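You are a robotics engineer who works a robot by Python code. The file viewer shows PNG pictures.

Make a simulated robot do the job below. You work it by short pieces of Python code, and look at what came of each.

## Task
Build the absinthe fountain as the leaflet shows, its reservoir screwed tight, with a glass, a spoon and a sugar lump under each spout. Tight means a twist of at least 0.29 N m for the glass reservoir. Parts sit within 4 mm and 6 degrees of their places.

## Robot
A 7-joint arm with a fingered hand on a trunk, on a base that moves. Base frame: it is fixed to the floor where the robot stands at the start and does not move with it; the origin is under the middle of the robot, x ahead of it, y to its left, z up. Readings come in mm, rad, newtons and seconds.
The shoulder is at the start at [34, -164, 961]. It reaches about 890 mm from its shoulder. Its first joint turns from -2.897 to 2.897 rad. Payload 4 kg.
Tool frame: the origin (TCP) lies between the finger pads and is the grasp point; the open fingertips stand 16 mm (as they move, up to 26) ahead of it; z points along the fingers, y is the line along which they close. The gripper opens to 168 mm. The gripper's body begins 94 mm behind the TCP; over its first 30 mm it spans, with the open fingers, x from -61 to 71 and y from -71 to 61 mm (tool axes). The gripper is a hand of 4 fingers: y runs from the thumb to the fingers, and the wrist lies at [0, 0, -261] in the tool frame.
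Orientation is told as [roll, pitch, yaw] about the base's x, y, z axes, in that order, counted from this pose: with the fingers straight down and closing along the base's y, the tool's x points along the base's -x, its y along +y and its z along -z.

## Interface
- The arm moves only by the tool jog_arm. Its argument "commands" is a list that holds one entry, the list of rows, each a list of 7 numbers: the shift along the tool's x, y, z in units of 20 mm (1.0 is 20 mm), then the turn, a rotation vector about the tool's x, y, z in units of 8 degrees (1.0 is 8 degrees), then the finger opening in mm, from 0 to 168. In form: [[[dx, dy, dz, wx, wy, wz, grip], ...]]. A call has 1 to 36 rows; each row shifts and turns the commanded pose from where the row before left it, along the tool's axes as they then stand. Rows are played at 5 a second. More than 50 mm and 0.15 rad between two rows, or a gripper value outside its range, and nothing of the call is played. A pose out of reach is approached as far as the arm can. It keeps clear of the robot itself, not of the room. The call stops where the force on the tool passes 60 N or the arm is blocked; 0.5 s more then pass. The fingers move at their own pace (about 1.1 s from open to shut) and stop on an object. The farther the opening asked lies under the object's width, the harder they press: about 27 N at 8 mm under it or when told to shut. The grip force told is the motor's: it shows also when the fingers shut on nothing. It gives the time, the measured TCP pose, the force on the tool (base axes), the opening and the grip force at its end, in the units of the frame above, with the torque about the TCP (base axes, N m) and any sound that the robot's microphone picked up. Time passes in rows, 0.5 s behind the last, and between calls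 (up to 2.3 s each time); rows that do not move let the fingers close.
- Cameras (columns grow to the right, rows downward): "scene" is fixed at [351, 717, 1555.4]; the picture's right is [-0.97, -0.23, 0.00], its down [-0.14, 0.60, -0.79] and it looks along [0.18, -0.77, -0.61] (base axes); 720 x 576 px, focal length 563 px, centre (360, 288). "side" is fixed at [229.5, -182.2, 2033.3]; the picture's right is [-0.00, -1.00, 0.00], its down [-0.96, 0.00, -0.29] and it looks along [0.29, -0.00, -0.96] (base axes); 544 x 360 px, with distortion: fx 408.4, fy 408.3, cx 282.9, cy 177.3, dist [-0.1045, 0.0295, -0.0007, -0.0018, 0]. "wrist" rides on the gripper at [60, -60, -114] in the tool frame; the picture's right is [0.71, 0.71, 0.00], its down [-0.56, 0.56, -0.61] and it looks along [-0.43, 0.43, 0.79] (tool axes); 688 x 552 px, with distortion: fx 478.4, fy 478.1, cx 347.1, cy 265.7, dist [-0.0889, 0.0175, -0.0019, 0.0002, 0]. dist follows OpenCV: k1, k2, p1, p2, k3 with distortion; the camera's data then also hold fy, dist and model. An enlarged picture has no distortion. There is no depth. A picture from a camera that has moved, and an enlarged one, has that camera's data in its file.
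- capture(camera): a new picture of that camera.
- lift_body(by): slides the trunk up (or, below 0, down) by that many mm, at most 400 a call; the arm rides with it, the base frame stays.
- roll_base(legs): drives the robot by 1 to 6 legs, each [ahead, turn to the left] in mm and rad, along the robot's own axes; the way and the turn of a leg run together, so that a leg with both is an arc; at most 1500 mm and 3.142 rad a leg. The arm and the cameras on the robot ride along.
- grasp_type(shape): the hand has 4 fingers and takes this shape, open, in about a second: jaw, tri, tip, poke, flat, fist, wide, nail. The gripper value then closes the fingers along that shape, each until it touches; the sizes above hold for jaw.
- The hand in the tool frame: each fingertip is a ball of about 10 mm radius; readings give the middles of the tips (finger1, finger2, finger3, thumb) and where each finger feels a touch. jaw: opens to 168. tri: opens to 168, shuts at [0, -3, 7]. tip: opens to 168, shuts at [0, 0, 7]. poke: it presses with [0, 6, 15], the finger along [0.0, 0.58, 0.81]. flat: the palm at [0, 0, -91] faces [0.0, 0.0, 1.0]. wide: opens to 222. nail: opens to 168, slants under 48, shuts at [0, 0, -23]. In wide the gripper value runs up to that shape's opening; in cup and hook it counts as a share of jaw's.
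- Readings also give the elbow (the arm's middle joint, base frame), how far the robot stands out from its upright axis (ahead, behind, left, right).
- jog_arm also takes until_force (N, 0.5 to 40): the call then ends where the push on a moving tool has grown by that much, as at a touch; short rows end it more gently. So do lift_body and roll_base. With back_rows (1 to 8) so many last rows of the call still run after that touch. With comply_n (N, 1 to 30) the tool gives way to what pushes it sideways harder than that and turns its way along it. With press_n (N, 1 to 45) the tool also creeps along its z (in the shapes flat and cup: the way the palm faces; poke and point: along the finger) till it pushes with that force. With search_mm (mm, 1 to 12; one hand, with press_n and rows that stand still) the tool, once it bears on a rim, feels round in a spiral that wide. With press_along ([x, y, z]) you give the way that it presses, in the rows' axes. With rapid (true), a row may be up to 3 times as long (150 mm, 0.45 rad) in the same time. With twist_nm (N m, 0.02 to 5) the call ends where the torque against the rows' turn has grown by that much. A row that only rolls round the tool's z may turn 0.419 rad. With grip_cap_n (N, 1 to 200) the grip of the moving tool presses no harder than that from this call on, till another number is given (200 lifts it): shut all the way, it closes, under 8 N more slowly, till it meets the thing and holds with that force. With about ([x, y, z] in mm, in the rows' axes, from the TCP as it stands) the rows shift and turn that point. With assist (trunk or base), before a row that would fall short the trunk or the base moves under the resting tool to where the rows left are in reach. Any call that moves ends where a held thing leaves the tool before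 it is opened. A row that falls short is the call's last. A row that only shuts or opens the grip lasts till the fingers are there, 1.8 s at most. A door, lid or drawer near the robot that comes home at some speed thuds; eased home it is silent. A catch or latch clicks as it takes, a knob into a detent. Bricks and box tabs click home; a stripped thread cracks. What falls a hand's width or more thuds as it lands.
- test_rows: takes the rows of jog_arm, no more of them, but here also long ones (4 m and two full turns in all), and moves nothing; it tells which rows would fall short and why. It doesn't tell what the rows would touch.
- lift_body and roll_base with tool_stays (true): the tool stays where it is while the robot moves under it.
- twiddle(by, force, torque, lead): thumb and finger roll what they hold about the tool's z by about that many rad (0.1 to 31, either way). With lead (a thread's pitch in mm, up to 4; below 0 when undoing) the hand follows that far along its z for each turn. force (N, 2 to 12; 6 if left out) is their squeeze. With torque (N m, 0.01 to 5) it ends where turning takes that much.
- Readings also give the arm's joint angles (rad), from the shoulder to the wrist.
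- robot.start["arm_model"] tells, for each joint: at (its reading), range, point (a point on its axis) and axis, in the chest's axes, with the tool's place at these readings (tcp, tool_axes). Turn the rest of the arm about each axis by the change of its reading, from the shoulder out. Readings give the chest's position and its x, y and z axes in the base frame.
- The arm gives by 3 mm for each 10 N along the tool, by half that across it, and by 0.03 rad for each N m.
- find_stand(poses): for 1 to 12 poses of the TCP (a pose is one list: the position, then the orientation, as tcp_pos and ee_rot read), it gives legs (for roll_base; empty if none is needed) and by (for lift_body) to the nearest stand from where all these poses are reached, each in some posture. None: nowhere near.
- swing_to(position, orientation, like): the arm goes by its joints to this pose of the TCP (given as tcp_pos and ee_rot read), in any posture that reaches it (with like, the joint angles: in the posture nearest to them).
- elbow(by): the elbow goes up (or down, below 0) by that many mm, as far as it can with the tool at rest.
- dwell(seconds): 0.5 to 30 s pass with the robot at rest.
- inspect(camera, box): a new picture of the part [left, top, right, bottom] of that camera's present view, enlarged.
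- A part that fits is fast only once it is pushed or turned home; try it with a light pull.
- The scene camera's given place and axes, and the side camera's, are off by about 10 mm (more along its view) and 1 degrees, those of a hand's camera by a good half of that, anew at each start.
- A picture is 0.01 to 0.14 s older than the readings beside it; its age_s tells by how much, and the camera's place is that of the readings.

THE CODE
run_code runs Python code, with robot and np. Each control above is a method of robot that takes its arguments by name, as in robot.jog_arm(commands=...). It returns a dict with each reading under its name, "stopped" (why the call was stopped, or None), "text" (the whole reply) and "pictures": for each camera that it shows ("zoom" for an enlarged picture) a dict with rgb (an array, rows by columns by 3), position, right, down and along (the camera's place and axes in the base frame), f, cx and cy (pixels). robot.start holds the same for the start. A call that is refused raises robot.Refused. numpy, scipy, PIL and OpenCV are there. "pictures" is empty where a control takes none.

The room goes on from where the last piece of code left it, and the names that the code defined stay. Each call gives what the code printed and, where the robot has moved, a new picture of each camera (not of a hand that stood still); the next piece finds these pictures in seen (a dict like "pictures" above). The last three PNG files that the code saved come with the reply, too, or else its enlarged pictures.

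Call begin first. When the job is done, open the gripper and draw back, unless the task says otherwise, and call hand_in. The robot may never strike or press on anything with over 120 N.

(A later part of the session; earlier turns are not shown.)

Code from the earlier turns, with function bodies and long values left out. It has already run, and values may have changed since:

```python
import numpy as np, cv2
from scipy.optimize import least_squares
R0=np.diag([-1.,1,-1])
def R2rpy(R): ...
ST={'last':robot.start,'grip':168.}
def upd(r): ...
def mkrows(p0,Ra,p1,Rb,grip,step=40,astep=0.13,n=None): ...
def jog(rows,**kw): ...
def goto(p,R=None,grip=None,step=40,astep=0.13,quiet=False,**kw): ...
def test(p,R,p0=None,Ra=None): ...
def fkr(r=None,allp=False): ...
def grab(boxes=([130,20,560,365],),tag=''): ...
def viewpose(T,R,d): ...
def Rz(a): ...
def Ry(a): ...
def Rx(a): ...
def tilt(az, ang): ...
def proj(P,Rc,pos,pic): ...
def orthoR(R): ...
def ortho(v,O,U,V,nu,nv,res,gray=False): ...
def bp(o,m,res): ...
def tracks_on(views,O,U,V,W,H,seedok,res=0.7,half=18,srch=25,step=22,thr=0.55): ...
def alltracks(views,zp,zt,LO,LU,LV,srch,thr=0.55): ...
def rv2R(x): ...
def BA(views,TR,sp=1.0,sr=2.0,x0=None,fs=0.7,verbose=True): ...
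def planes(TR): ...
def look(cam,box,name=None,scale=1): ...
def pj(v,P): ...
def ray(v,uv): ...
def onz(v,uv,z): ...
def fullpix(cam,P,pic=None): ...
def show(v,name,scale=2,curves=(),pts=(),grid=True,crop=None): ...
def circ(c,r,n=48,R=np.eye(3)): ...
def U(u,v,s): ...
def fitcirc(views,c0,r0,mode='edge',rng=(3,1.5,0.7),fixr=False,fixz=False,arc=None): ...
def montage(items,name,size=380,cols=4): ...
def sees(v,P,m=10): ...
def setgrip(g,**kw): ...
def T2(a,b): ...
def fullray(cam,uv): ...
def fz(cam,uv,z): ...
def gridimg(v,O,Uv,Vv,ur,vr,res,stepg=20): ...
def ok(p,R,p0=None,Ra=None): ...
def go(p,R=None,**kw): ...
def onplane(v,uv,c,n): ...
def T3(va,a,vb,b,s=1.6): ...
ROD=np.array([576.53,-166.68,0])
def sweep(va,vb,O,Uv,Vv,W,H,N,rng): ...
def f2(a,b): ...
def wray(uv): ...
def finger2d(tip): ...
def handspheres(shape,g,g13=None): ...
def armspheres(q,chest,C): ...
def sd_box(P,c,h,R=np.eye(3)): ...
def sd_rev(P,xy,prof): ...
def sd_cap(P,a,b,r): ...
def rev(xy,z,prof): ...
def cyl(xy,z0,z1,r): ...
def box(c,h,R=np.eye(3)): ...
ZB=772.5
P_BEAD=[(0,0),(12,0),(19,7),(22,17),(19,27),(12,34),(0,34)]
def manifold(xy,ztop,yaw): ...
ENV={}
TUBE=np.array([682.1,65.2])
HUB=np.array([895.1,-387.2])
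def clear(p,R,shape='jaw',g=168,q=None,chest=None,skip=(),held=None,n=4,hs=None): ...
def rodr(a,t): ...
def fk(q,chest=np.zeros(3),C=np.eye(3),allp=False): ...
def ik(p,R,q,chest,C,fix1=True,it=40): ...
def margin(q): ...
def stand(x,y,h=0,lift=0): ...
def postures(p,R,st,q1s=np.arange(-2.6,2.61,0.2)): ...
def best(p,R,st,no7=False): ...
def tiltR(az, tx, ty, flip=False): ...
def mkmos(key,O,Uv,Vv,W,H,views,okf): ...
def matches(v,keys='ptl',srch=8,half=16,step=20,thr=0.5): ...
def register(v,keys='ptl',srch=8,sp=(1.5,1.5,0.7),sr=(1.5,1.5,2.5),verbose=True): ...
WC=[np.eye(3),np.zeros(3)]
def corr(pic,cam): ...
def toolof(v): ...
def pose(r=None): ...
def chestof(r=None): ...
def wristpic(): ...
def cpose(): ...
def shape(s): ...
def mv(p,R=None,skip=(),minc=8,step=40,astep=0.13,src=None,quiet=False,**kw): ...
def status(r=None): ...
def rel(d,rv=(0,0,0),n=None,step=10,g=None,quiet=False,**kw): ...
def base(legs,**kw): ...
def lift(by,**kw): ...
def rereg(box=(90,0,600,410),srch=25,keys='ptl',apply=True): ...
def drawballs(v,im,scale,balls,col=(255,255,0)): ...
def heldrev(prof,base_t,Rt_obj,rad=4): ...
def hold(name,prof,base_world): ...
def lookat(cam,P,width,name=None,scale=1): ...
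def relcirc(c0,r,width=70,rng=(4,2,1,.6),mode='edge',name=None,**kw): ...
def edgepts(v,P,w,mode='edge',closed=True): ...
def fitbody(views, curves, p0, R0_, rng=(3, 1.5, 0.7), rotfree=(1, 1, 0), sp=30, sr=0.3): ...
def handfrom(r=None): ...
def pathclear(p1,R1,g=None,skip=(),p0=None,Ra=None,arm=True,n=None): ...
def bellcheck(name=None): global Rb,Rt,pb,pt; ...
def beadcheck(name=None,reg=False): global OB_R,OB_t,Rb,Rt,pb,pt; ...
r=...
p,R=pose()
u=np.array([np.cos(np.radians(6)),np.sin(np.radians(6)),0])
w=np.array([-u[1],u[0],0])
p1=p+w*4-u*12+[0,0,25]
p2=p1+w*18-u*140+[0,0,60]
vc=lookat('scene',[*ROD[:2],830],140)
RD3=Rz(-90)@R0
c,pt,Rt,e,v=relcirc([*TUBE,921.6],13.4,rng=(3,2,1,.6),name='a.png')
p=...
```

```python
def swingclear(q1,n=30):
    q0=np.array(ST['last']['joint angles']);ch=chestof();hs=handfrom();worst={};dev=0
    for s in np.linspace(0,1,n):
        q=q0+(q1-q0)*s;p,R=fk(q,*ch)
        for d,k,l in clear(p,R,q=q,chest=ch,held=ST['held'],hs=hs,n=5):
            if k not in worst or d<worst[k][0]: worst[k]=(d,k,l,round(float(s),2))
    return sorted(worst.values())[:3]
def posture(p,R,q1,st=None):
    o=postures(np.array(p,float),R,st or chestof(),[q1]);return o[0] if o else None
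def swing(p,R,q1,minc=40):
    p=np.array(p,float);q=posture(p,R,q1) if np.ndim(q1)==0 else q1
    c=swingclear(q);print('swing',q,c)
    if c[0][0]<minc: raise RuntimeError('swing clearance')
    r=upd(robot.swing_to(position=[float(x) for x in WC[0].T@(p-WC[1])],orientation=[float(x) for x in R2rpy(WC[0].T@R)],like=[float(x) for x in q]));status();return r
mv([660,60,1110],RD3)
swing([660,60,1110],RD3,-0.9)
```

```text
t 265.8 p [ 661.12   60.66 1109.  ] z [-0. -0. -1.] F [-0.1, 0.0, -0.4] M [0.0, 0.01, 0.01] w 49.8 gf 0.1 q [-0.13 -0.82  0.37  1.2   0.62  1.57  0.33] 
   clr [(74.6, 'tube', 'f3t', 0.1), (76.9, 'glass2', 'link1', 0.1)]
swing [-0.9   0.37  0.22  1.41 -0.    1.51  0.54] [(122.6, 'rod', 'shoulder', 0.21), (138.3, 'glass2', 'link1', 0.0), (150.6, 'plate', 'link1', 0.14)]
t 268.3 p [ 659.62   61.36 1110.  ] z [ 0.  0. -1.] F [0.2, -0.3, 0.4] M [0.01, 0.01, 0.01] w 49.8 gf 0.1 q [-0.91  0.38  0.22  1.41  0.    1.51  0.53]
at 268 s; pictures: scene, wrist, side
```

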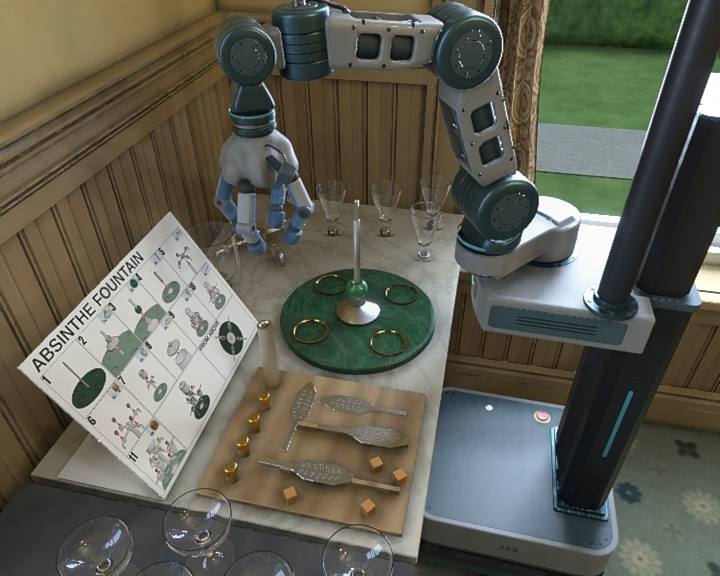

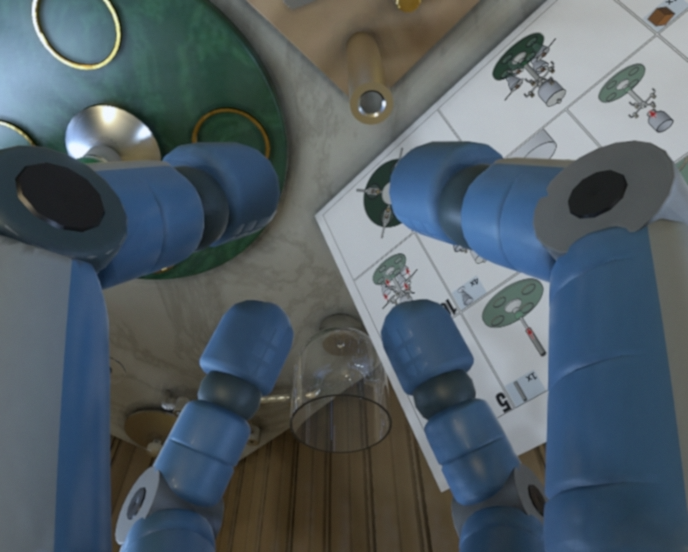

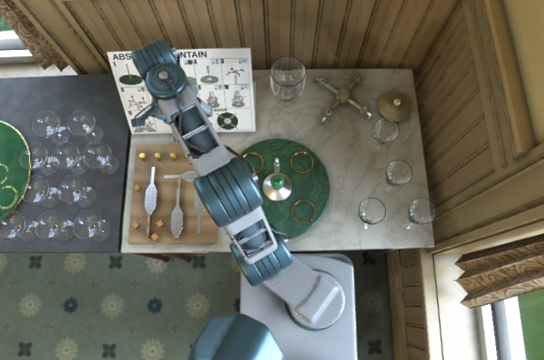

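```python
mv([*TUBE,945],RD3,step=30)
c,pt,Rt,e,v=relcirc([*TUBE,921.6],13.4,rng=(4,2,1,.6));print(c,pt,e,Rt[:,2])
assert e<0.1
rel([c[0]-pt[0],c[1]-pt[1],0],n=1,quiet=True)
r=rel([0,0,(c[2]-28.5)-pt[2]],step=8,until_force=3)
c,pt,Rt,e,v=relcirc([*TUBE,921.6],13.4,rng=(4,2,1,.6));print(c,pt,e)
d=c-pt;d[2]=0
if np.linalg.norm(d)>0.6: rel(d,n=1,quiet=True)
setgrip(0,grip_cap_n=14);status()
r=rel([0,0,30],step=4,until_force=8);upd(robot.dwell(seconds=0.6));status()
vc=lookat('scene',[*TUBE,850],260,'a.png',1.3)
```

```text
t 270.0 p [681.31  62.99 944.8 ] z [-0. -0. -1.] F [0.5, 0.0, -0.3] M [0.0, -0.02, 0.01] w 50.0 gf 0.0 q [-0.91  0.4   0.43  1.7   0.    1.02  0.51] 
   clr [(15.3, 'tube', 'f3t', 1.0), (117.8, 'leaflet', 'f2p', 1.0)]
[682.15  65.94 921.96] [680.61  62.69 945.22] 0.03403094267370061 [-0. -0. -1.]
t 273.2 p [683.01  65.99 891.4 ] z [-0. -0. -1.] F [-0.3, -0.4, 0.7] M [0.01, 0.0, 0.03] w 50.0 gf 0.1 q [-0.91  0.4   0.53  1.74  0.    0.87  0.52] 
[682.21  65.6  921.43] [681.59  65.84 892.4 ] 0.051594769812340305
t 275.6 p [684.01  65.79 893.3 ] z [-0. -0. -1.] F [0.12, -0.21, 0.17] M [0.02, 0.01, -0.01] w 22.3 gf 13.3 q [-0.91  0.4   0.54  1.74  0.    0.87  0.52] 
    touch : [[12.8, 2.5, 5.8], [-0.1, 16.0, 6.0], [-13.4, 2.4, 5.6], [-1.3, -10.6, 6.5]]
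t 277.7 p [683.71  68.19 923.  ] z [-0. -0. -1.] F [-0.1, -0.8, -1.5] M [0.05, 0.0, 0.05] w 22.2 gf 14.2 q [-0.9   0.39  0.47  1.72  0.    0.95  0.52] 
    touch : [[12.5, 2.3, 5.5], [-0.3, 16.3, 6.1], [-14.4, 2.4, 5.8], [-1.4, -10.9, 6.0]]
t 278.3 p [683.71  68.29 922.9 ] z [-0. -0. -1.] F [-0.33, -0.04, -1.48] M [-0.02, 0.01, 0.0] w 22.2 gf 13.9 q [-0.9   0.39  0.47  1.72  0.    0.95  0.52] 
    touch : [[13.6, 1.9, 6.2], [-0.1, 16.2, 5.8], [-14.2, 2.2, 6.3], [-0.8, -11.2, 5.8]]
at 278 s; pictures: scene, wrist, side, a.png
```

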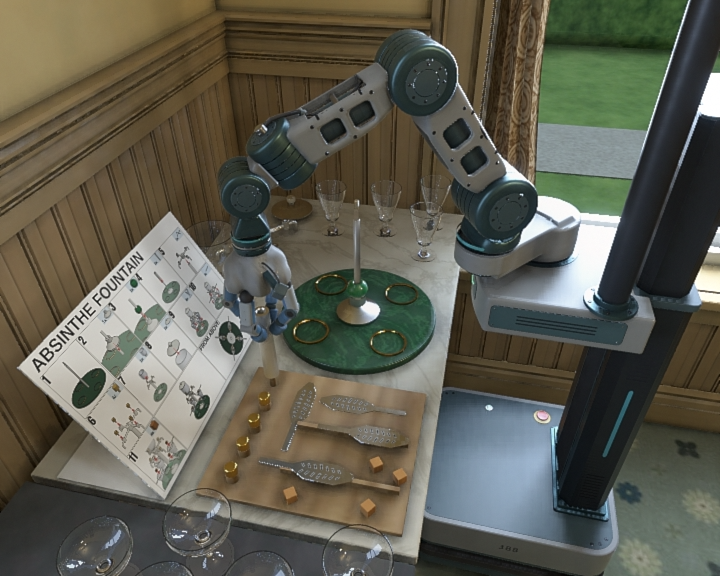

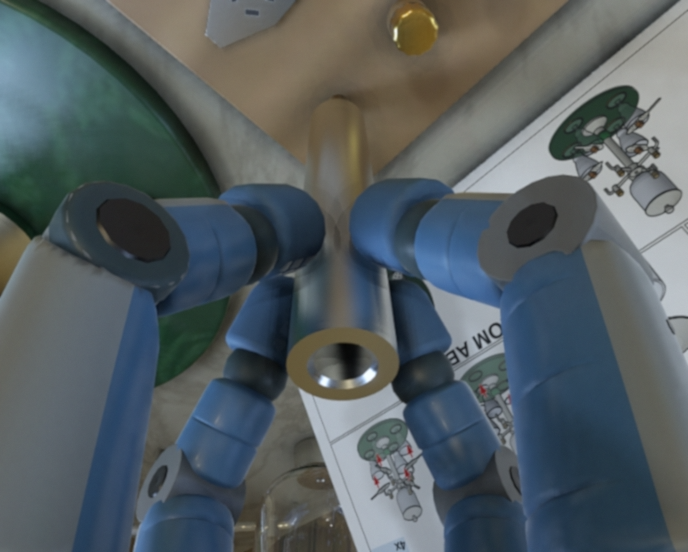

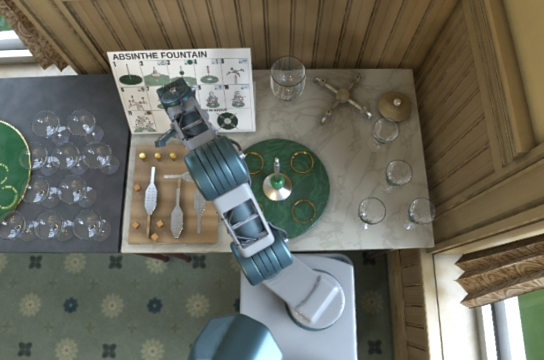

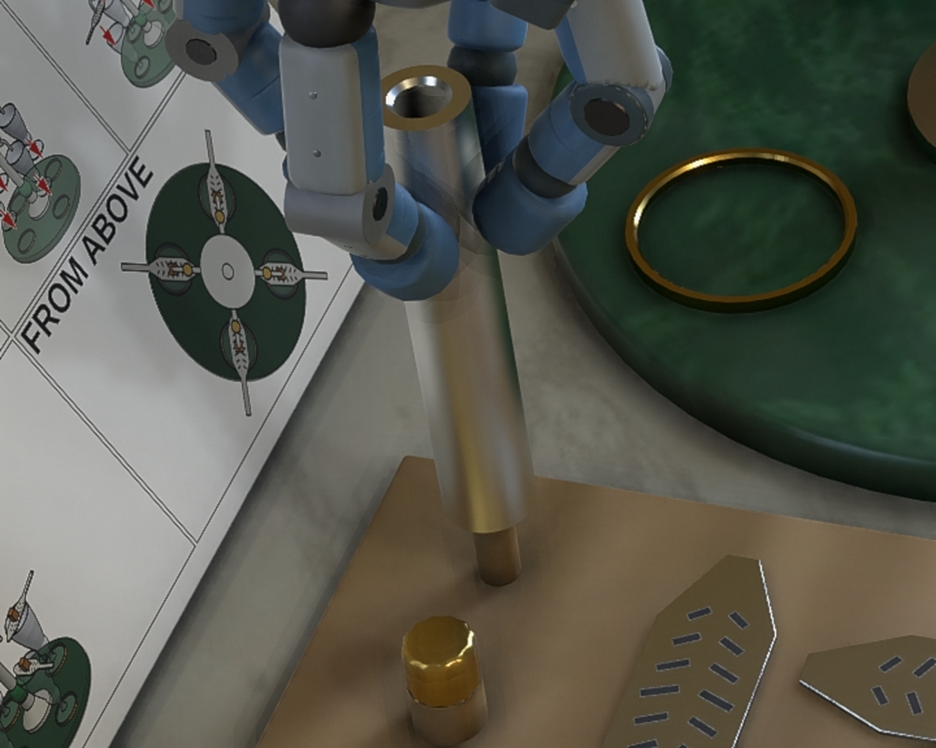

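```python
r=rel([0,0,70],step=5,until_force=6)
def cylsil(v,a,b,r,n=30):
    # silhouette lines of a cylinder from a to b as seen from v
    ax=(b-a)/np.linalg.norm(b-a);w=v['p']-a;w-=ax*(w@ax);D=np.linalg.norm(w);w/=D;s=np.cross(ax,w)
    t=np.linspace(0,1,n)[:,None]
    return [a+(b-a)*t+w*r*r/D+s*k*r*np.sqrt(1-(r/D)**2) for k in(1,-1)]
def tubefit(views,top,R_,name=None):
    x=np.zeros(5)
    def geo(x,v):
        Rr=rv2R(np.r_[x[3:]/100,0])@R_;t=top+x[:3]
        return [(circ(t,13.4,60,Rr),True),(circ(t,8.55,40,Rr),True)]+[(c,False) for c in cylsil(v,t-Rr[:,2]*(85 if v['cam']=='wrist' else 55),t-Rr[:,2]*146,13.4)]
    for w in(3,2,1,.5):
        obs=[[edgepts(v,P,w,'edge',cl) for P,cl in geo(x,v)] for v in views]
        f=lambda x:np.concatenate([(((pj(v,P)-uu)*nn).sum(1)/k)[o] for v,ob in zip(views,obs) for (P,_),(o,uu,nn,k) in zip(geo(x,v),ob)]+[x*0.02])
        o=least_squares(f,x,loss='cauchy',f_scale=max(.12,w/5));x=o.x
    Rr=rv2R(np.r_[x[3:]/100,0])@R_
    if name: montage([(v,top-[0,0,60],190,[P for P,_ in geo(x,v)]) for v in views],name,size=650)
    return top+x[:3],Rr,np.median(abs(o.fun))
v=look('wrist',[130,70,560,415]);pt,Rt=toolof(v)
top,Rb,e=tubefit([v],pt+Rt@[0,2.5,-29],np.eye(3));print(top,np.degrees(Rb[:2,2]),e,Rt.T@(top-pt))
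vc=lookat('scene',top-[0,0,90],260)
top,Rb,e=tubefit([v,vc],top,Rb,'a.png');print(top,np.degrees(Rb[:2,2]),e,Rt.T@(top-pt))
```

```text
t 281.7 p [684.41  66.6  993.4 ] z [-0. -0. -1.] F [-0.1, 0.3, -1.7] M [0.02, 0.05, -0.01] w 22.2 gf 13.4 q [-0.88  0.36  0.37  1.61  0.    1.16  0.53] 
    touch : [[13.2, 2.1, 5.6], [-0.4, 15.7, 6.1], [-13.1, 1.5, 5.7], [-0.9, -10.6, 6.0]]
[ 685.08   65.85 1022.29] [0.03 0.13] 0.06589296701604881 [ -0.07   1.82 -29.48]
[ 682.92   67.81 1023.95] [-0.21  0.49] 0.11416420918309655 [  1.88  -0.34 -31.13]
at 282 s; pictures: scene, wrist, side, a.png
```

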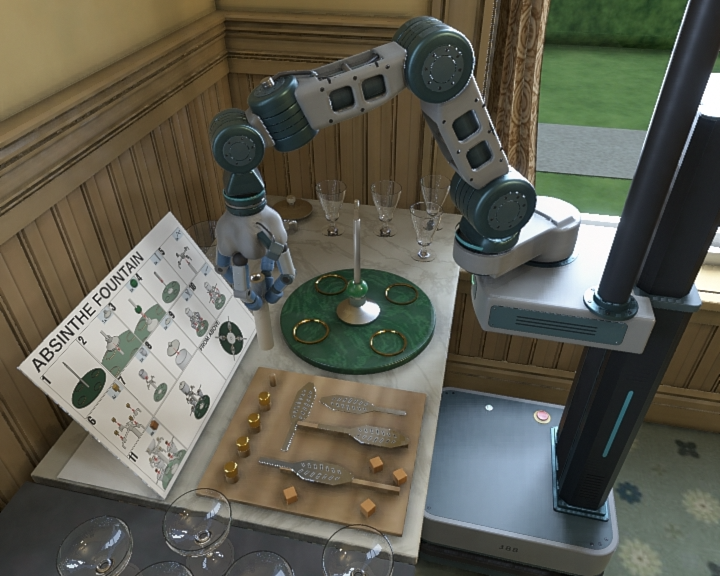

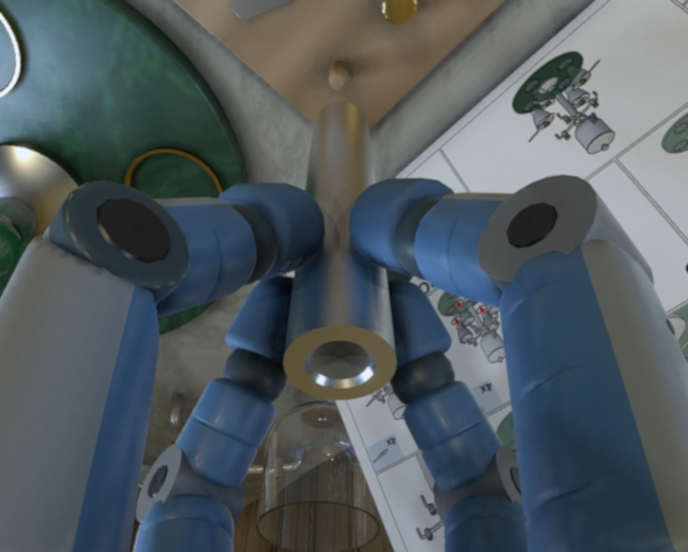

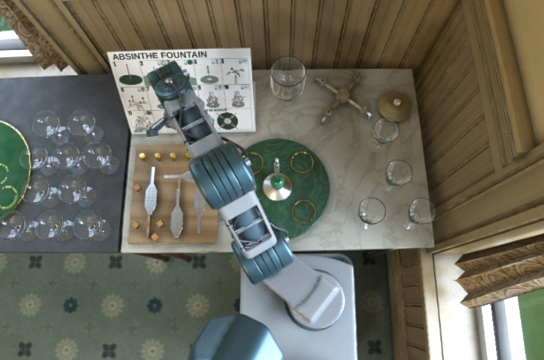

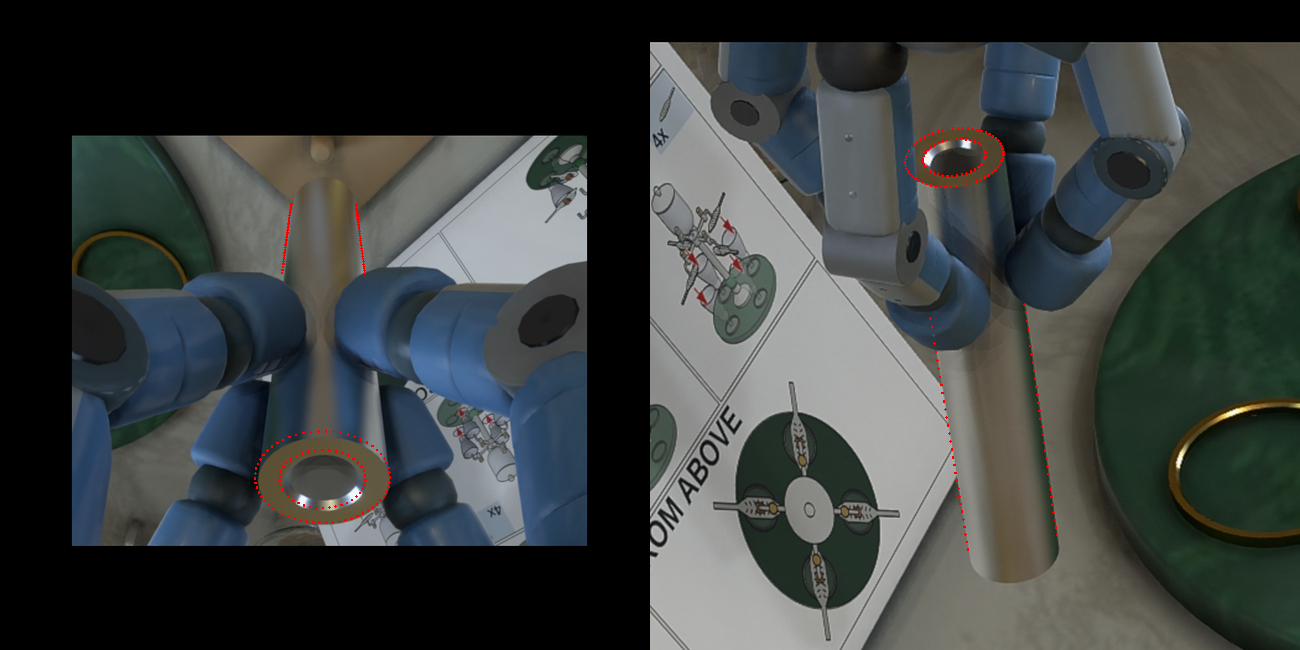

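```python
ENV.pop('tube');ENV['peg']=cyl(TUBE,ZB,815,6.5)
OB_t=np.array([-0.07,1.82,-29.5])
ST['held']=heldrev([(0,0),(13.4,0),(13.4,149),(0,149)],OB_t+[0,0,149],np.diag([1.,-1,-1]))
mv([620,-40,1182],RD3,step=30)
mv(np.array([*ROD[:2],1211.5])-RD3@OB_t,RD3,step=25,minc=5)
def regtool(keys='ptl',box=(40,0,660,497),verbose=True):
    v=look('wrist',box);register(v,keys,8,verbose=verbose);return v
v0=regtool();v=look('wrist',[200,70,560,415]);v['R']=v0['R'];v['p']=v0['p'];pt,Rt=toolof(v)
top,Rb,e=tubefit([v],pt+Rt@OB_t,np.eye(3));print(top,np.degrees(Rb[:2,2]),e,Rt.T@(top-pt),'bottom',top-Rb[:,2]*149)
vc=lookat('scene',[*ROD[:2],1110],260)
top2,Rb2,e=tubefit([v,vc],top,Rb,'a.png');print(top2,np.degrees(Rb2[:2,2]),e,'bottom',top2-Rb2[:,2]*149)
vz=lookat('wrist',[*ROD[:2],1055],50);vz['R']=v0['R'];vz['p']=v0['p']
show(vz,'b.png',1.2,[circ(top-Rb[:,2]*149,13.4),circ([*ROD[:2],1052],3),circ([*ROD[:2],1009],6.5)])
```

```text
t 283.8 p [ 620.06  -39.6  1180.9 ] z [-0. -0. -1.] F [0.0, 0.4, -1.3] M [-0.04, 0.06, 0.01] w 21.6 gf 14.0 q [-0.8   0.44 -0.07  1.51 -0.    1.71  0.37] 
    touch : [[13.8, 1.7, 6.5], [0.1, 16.1, 5.5], [-13.2, 1.9, 5.9], [-0.9, -10.7, 7.1]]
   clr [(68.8, 'peg', 'held', 0.05), (90.5, 'key3', 'held', 0.05)]
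t 285.7 p [ 572.04 -166.67 1182.5 ] z [ 0.  0. -1.] F [0.3, -0.4, -0.9] M [-0.03, 0.0, -0.01] w 22.0 gf 13.4 q [-0.58  0.55 -0.41  1.81  0.01  1.74  0.03] 
    touch : [[13.2, 1.7, 6.3], [-0.1, 15.7, 5.6], [-14.0, 1.7, 6.1], [-1.0, -10.8, 6.1]]
   clr [(10.4, 'rod', 'held', 0.92), (152.8, 'plate', 'link1', 1.0)]
reg [-0.23  0.96  0.43 -0.84 -0.08 -2.82] {'p': (56, 68), 't': (64, 85), 'l': (22, 25)} med 0.22
[ 573.55 -167.39 1211.15] [-0.04 -0.28] 0.03899557395505543 [  0.14   1.63 -29.88] bottom [ 573.64 -166.68 1062.16]
[ 573.69 -167.54 1210.97] [ 0.11 -0.41] 0.08694624505516557 bottom [ 573.41 -166.47 1061.97]
at 286 s; pictures: scene, wrist, side, a.png, b.png
```

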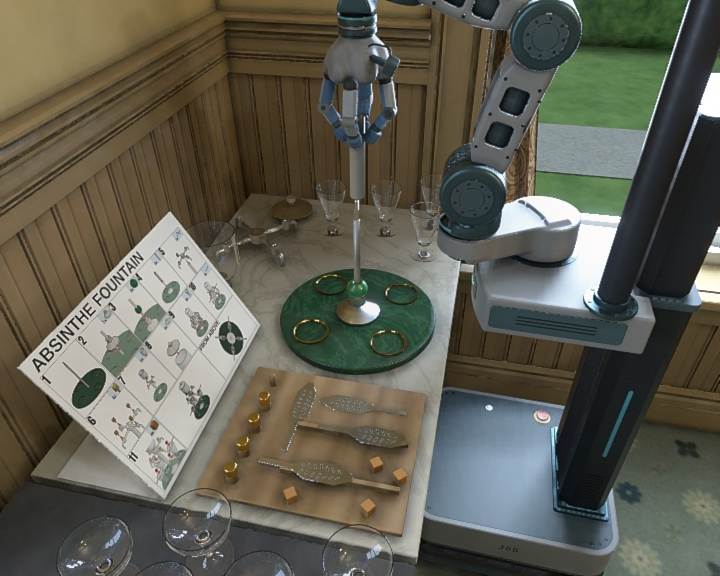

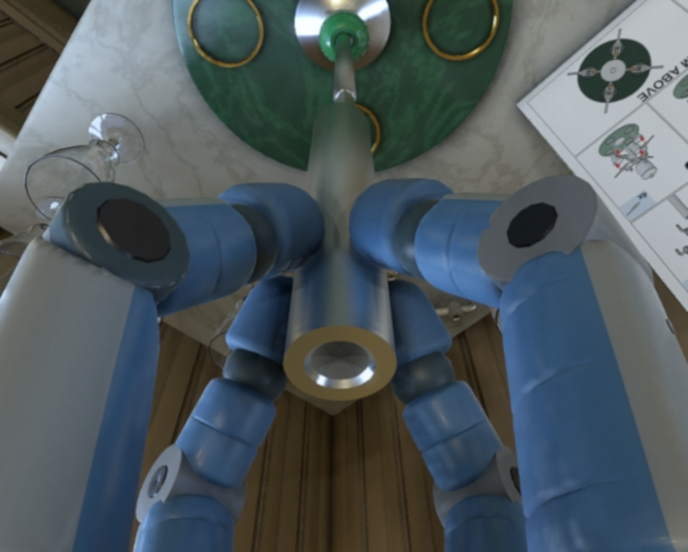

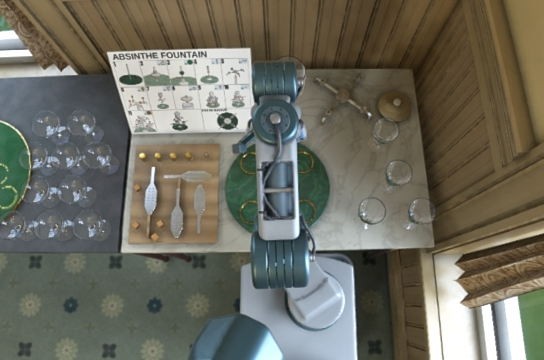

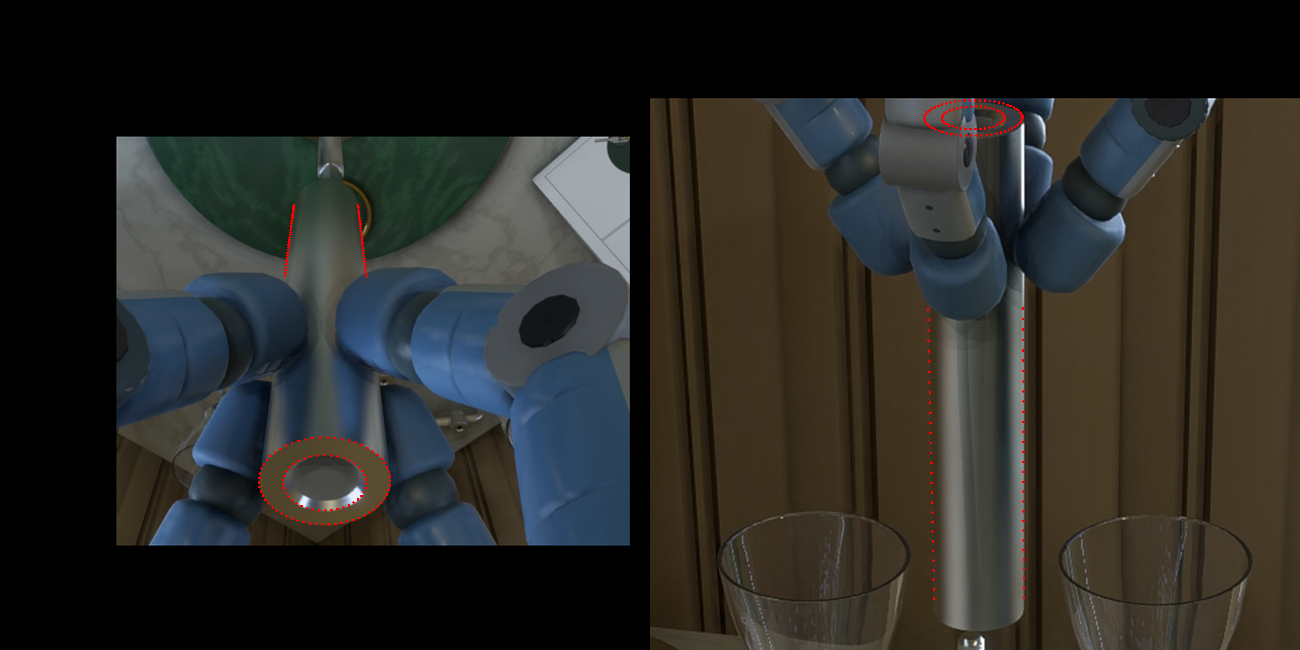

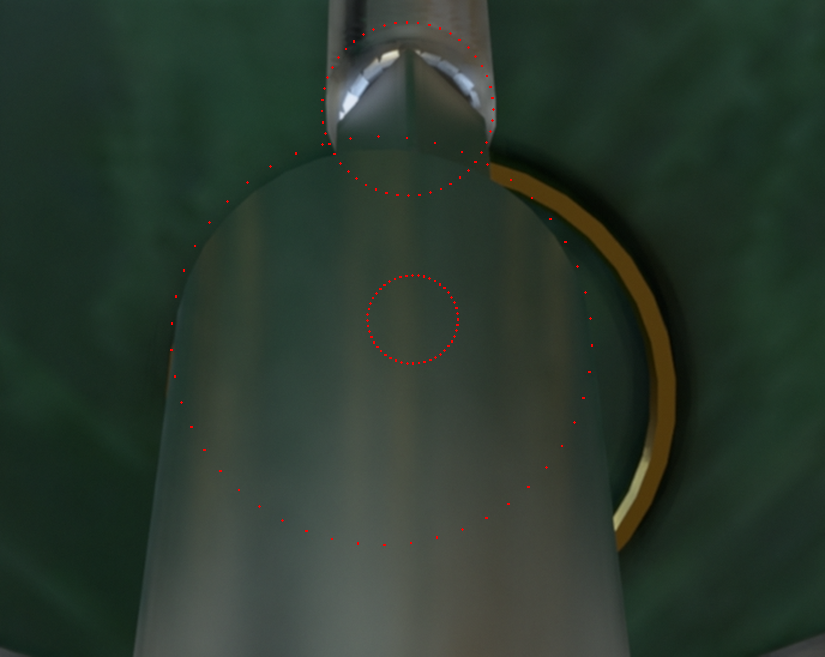

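```python
rel([2.8,0,-3],n=1,quiet=True)
r=rel([0,0.3,-60],step=5,until_force=5)
if not r['stopped']: r=rel([0,0.3,-65],step=5,until_force=6)
if not r['stopped']: r=rel([0,0,-62],step=5,until_force=6)
v=look('wrist',[200,70,560,415]);pt,Rt=toolof(v)
top,Rb,e=tubefit([v],pt+Rt@OB_t,np.eye(3));print(top,np.degrees(Rb[:2,2]),e,Rt.T@(top-pt),'bottom',top-Rb[:,2]*149)
```

```text
t 289.6 p [ 576.34 -166.66 1118.9 ] z [ 0.01  0.   -1.  ] F [-0.2, 0.3, -1.0] M [-0.02, 0.0, 0.01] w 21.8 gf 14.0 q [-0.65  0.68 -0.42  2.03 -0.02  1.52  0.01] 
    touch : [[13.2, 2.5, 6.5], [0.6, 16.5, 5.4], [-13.9, 2.2, 6.1], [-2.0, -10.7, 5.8]]
t 293.0 p [ 576.34 -166.76 1054.7 ] z [ 0.01  0.   -1.  ] F [-0.6, -0.4, -1.7] M [-0.01, 0.03, -0.01] w 22.1 gf 13.8 q [-0.66  0.68 -0.41  2.25 -0.01  1.29 -0.  ] 
    touch : [[13.5, 1.2, 6.0], [0.1, 15.9, 6.1], [-14.2, 1.9, 6.6], [-0.8, -10.9, 5.9]]
t 296.1 p [ 575.54 -166.06  992.7 ] z [ 0.01  0.   -1.  ] F [-0.3, -0.2, -0.9] M [-0.02, 0.04, -0.02] w 22.1 gf 13.9 q [-0.65  0.67 -0.34  2.42 -0.    1.05 -0.  ] 
    touch : [[13.0, 2.2, 6.1], [0.1, 16.5, 5.5], [-13.9, 2.3, 5.8], [-0.6, -10.8, 6.5]]
[ 577.87 -165.63 1021.46] [-0.16  0.16] 0.07462980501565548 [ -0.23   2.4  -29.19] bottom [ 578.27 -166.06  872.46]
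at 296 s; pictures: scene, wrist, side, 418_zoom.png
```

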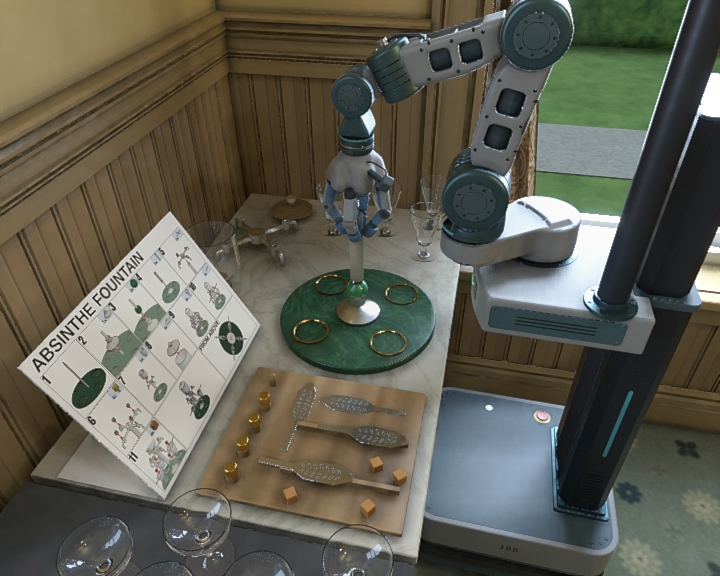

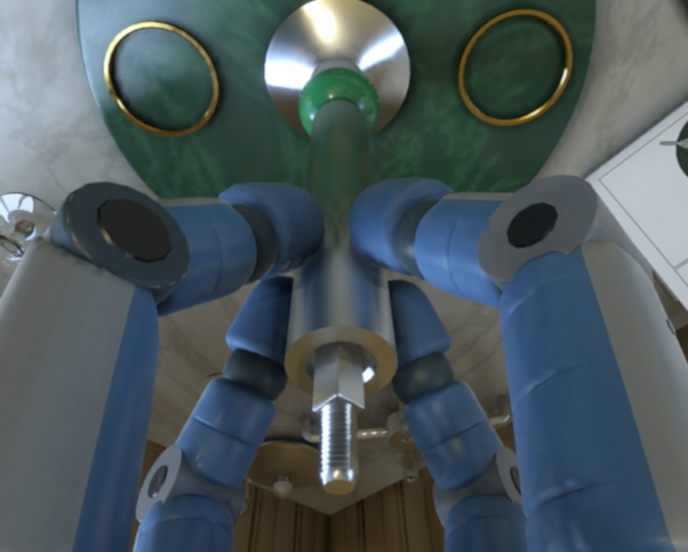

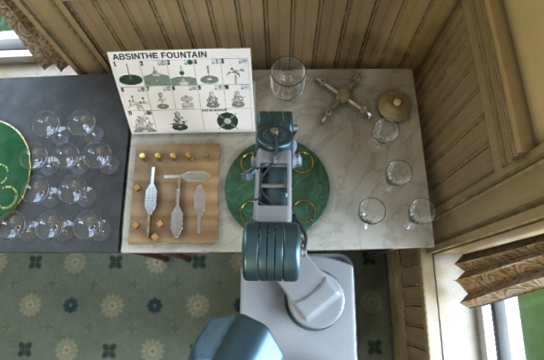

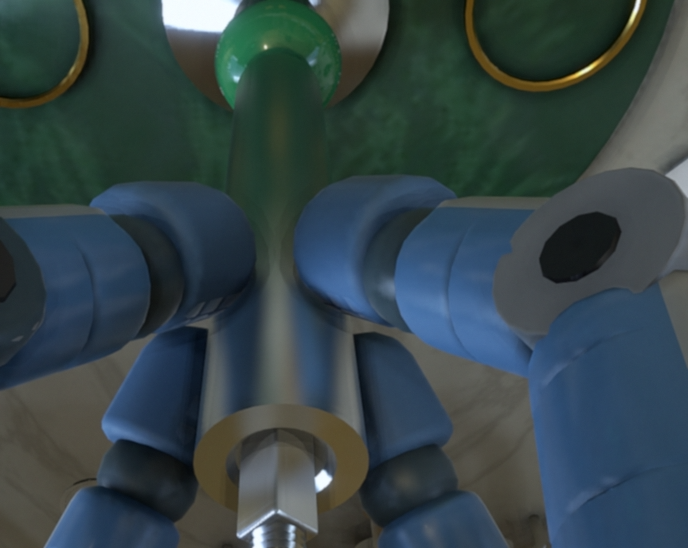

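```python
r=rel([0,0,-16],step=1.5,until_force=4)
setgrip(60);ST['held']=None;ENV['tube']=cyl(ROD,862,1011,13.5)
p=pose()[0];mv([p[0],p[1],1060],RD3,step=20,minc=5)
v0=regtool('pt');vq=lookat('wrist',[*ROD[:2],1028],50);vq['R']=v0['R'];vq['p']=v0['p']
f=fitcirc([vq],[*ROD[:2],1011],13.4,rng=(2,1,.5),fixr=True);print(f,toolof(vq)[0])
def square(c,a,yaw,n=10):
    V=np.array([[1,1,0],[-1,1,0],[-1,-1,0],[1,-1,0],[1,1,0]])*a/2
    return np.array(c)+np.concatenate([np.linspace(V[i],V[i+1],n) for i in range(4)])@Rz(yaw).T
show(vq,'a.png',1.5,[circ(*f[:2]),square([*ROD[:2],1034.3],8,1.22),circ([*ROD[:2],1052],3)])
```

```text
t 298.5 p [ 575.94 -166.06  982.1 ] z [ 0.01  0.   -1.  ] F [-0.8, -0.1, -1.1] M [-0.01, 0.04, 0.05] w 21.5 gf 13.9 q [-0.65  0.67 -0.32  2.45 -0.    1.01 -0.  ] STOP: stopped in row 10: the force on the tool changed by as much as was asked; the commanded pose now lies on the row's line, as far along as the tool got
    touch : [[13.3, 2.0, 5.8], [-0.1, 16.1, 6.0], [-13.9, 1.9, 6.3], [-1.2, -10.6, 7.3]]
    stopped in row 10 : the force on the tool changed by as much as was asked; the commanded pose now lies on the row's line, as far along as the tool got
t 301.0 p [ 576.24 -165.36 1059.6 ] z [-0. -0. -1.] F [0.2, -0.4, 0.0] M [0.0, 0.01, -0.02] w 60.5 gf 0.0 q [-0.65  0.65 -0.41  2.23  0.01  1.32 -0.01] 
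   clr [(14.5, 'tube', 'f1t', 0.14), (21.5, 'rod', 'f1t', 0.14)]
reg [-0.67  0.66 -0.16  1.49 -1.78 -2.86] {'p': (35, 55), 't': (122, 172)} med 0.33
(array([ 577.3 , -166.57, 1012.29]), 13.4, np.float64(0.01752856640040142)) [ 575.91 -166.07 1059.88]
at 301 s; pictures: scene, wrist, side, a.png
```

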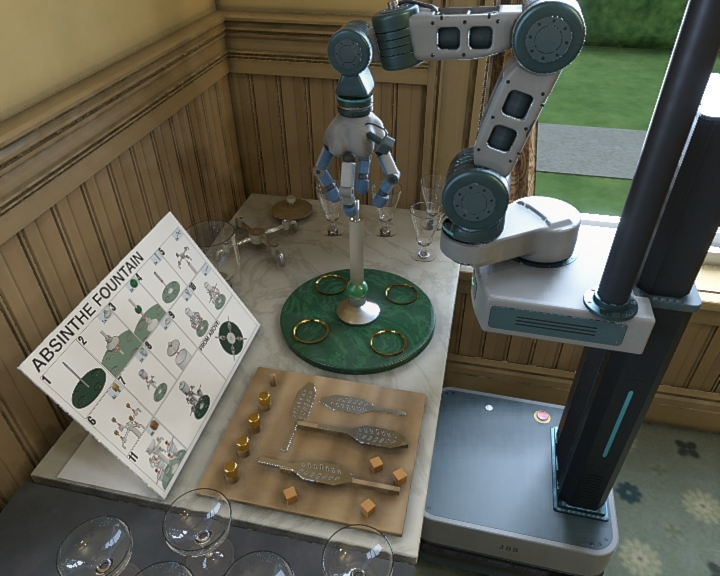

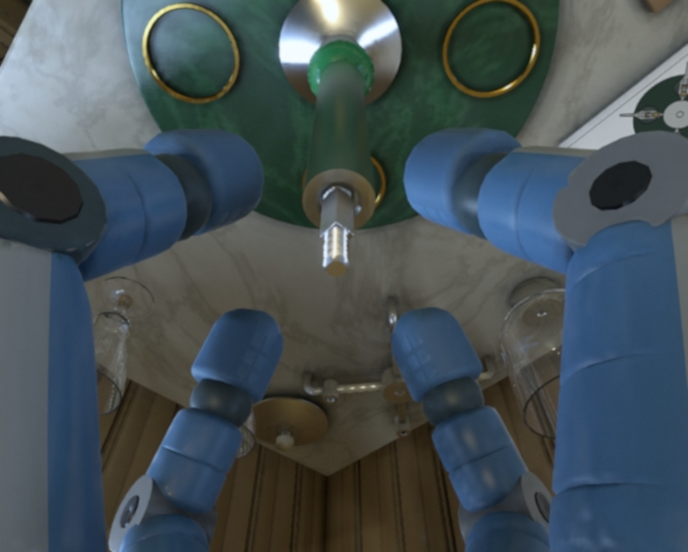

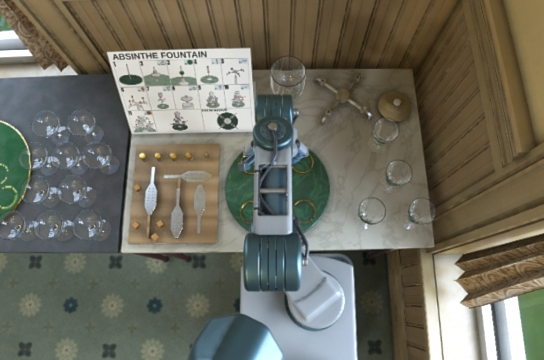

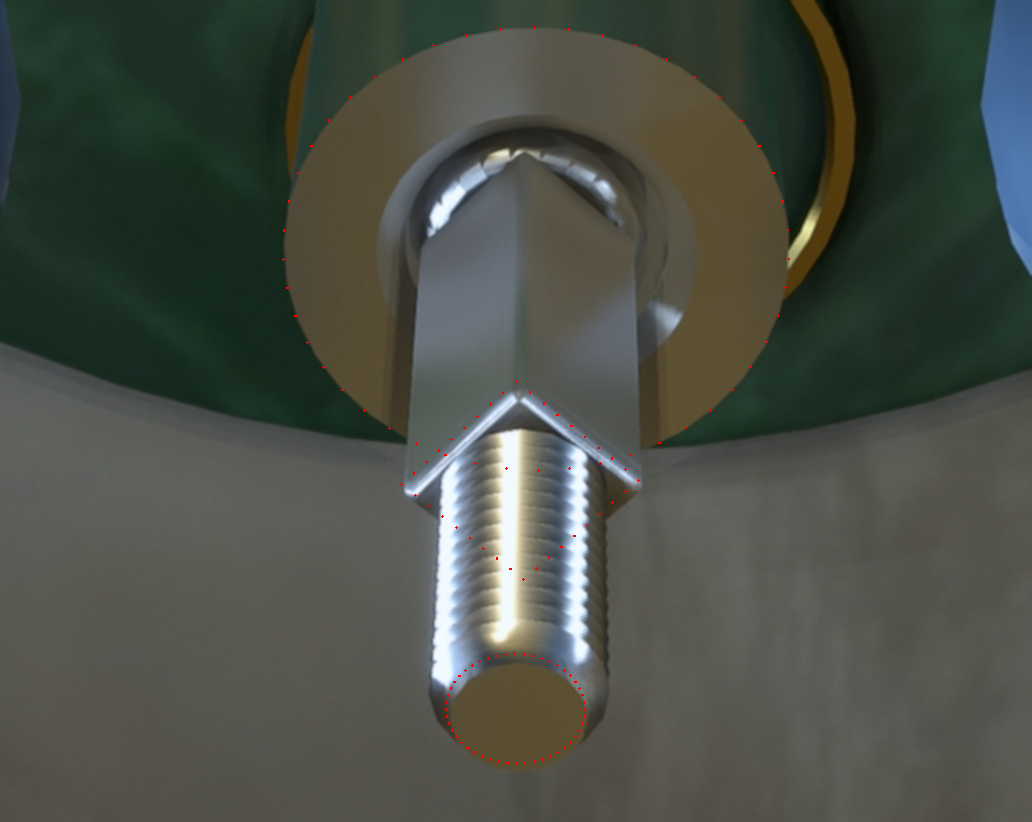

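```python
RM=Rz(-90+7.35)@R0
mv([*ROD[:2],1100],RD3,step=20)
mv([760,-300,1060],RM)
mv([860,-375,930],RM)
print(clear(*pose(),q=np.array(ST['last']['joint angles']),hs=handfrom()))
mv([*HUB,860],RM)
v0=regtool('t');vm=lookat('wrist',[*HUB,804],70);vm['R']=v0['R'];vm['p']=v0['p']
f=fitcirc([vm],[*HUB,804.1],20.7,rng=(3,2,1,.5),fixr=True);print(f,toolof(vm)[0])
show(vm,'a.png',1.5,[circ(*f[:2]),square(f[0],9,7.35)])
show(v0,'b.png',1.5,[circ(*f[:2])]+[circ(f[0]+Rz(52.35+90*k)@[85,0,1.4],9.3) for k in range(4)])
```

```text
t 302.0 p [ 577.35 -168.86 1100.1 ] z [ 0.  0. -1.] F [-0.9, -0.1, 1.0] M [0.02, 0.03, 0.0] w 60.5 gf 0.2 q [-0.63  0.64 -0.43  2.1   0.01  1.46 -0.01] 
   clr [(25.9, 'rod', 'f3t', 0.25), (47.5, 'tube', 'f3t', 0.25)]
t 303.7 p [ 758.73 -299.3  1058.4 ] z [-0.  0. -1.] F [-1.1, 0.2, 1.4] M [-0.03, -0.03, 0.02] w 60.5 gf 0.1 q [-0.26  0.48  0.22  1.59 -0.02  1.34 -0.32] 
   clr [(31.2, 'rod', 'tht', 0.15), (65.9, 'tube', 'tht', 0.2)]
t 305.2 p [ 860.85 -376.75  930.2 ] z [ 0.  0. -1.] F [-0.8, 0.6, 0.9] M [-0.02, 0.0, -0.01] w 60.5 gf 0.0 q [-0.08  0.35  0.75  1.23  0.    1.17 -0.39] 
   clr [(79.9, 'res', 'f1d', 1.0), (98.3, 'backwall', 'f2p', 1.0)]
[(81.0, 'res', 'f1d'), (97.5, 'backwall', 'f2p'), (104.5, 'glass0', 'tht'), (109.0, 'manifold', 'f1t')]
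t 306.3 p [ 895.66 -388.2   860.3 ] z [ 0. -0. -1.] F [-0.6, 0.3, 0.1] M [-0.04, 0.02, 0.0] w 60.5 gf 0.1 q [-0.02  0.27  1.01  1.01  0.    1.12 -0.38] 
   clr [(42.0, 'manifold', 'f1t', 1.0), (56.2, 'res', 'f1p', 1.0)]
reg [-1.55  0.26 -0.9   0.11 -0.07 -4.82] {'t': (13, 27)} med 0.76
(array([ 894.26, -386.59,  805.42]), 20.7, np.float64(0.034155363039398395)) [ 893.6  -387.68  859.9 ]
at 306 s; pictures: scene, wrist, side, a.png, b.png
```

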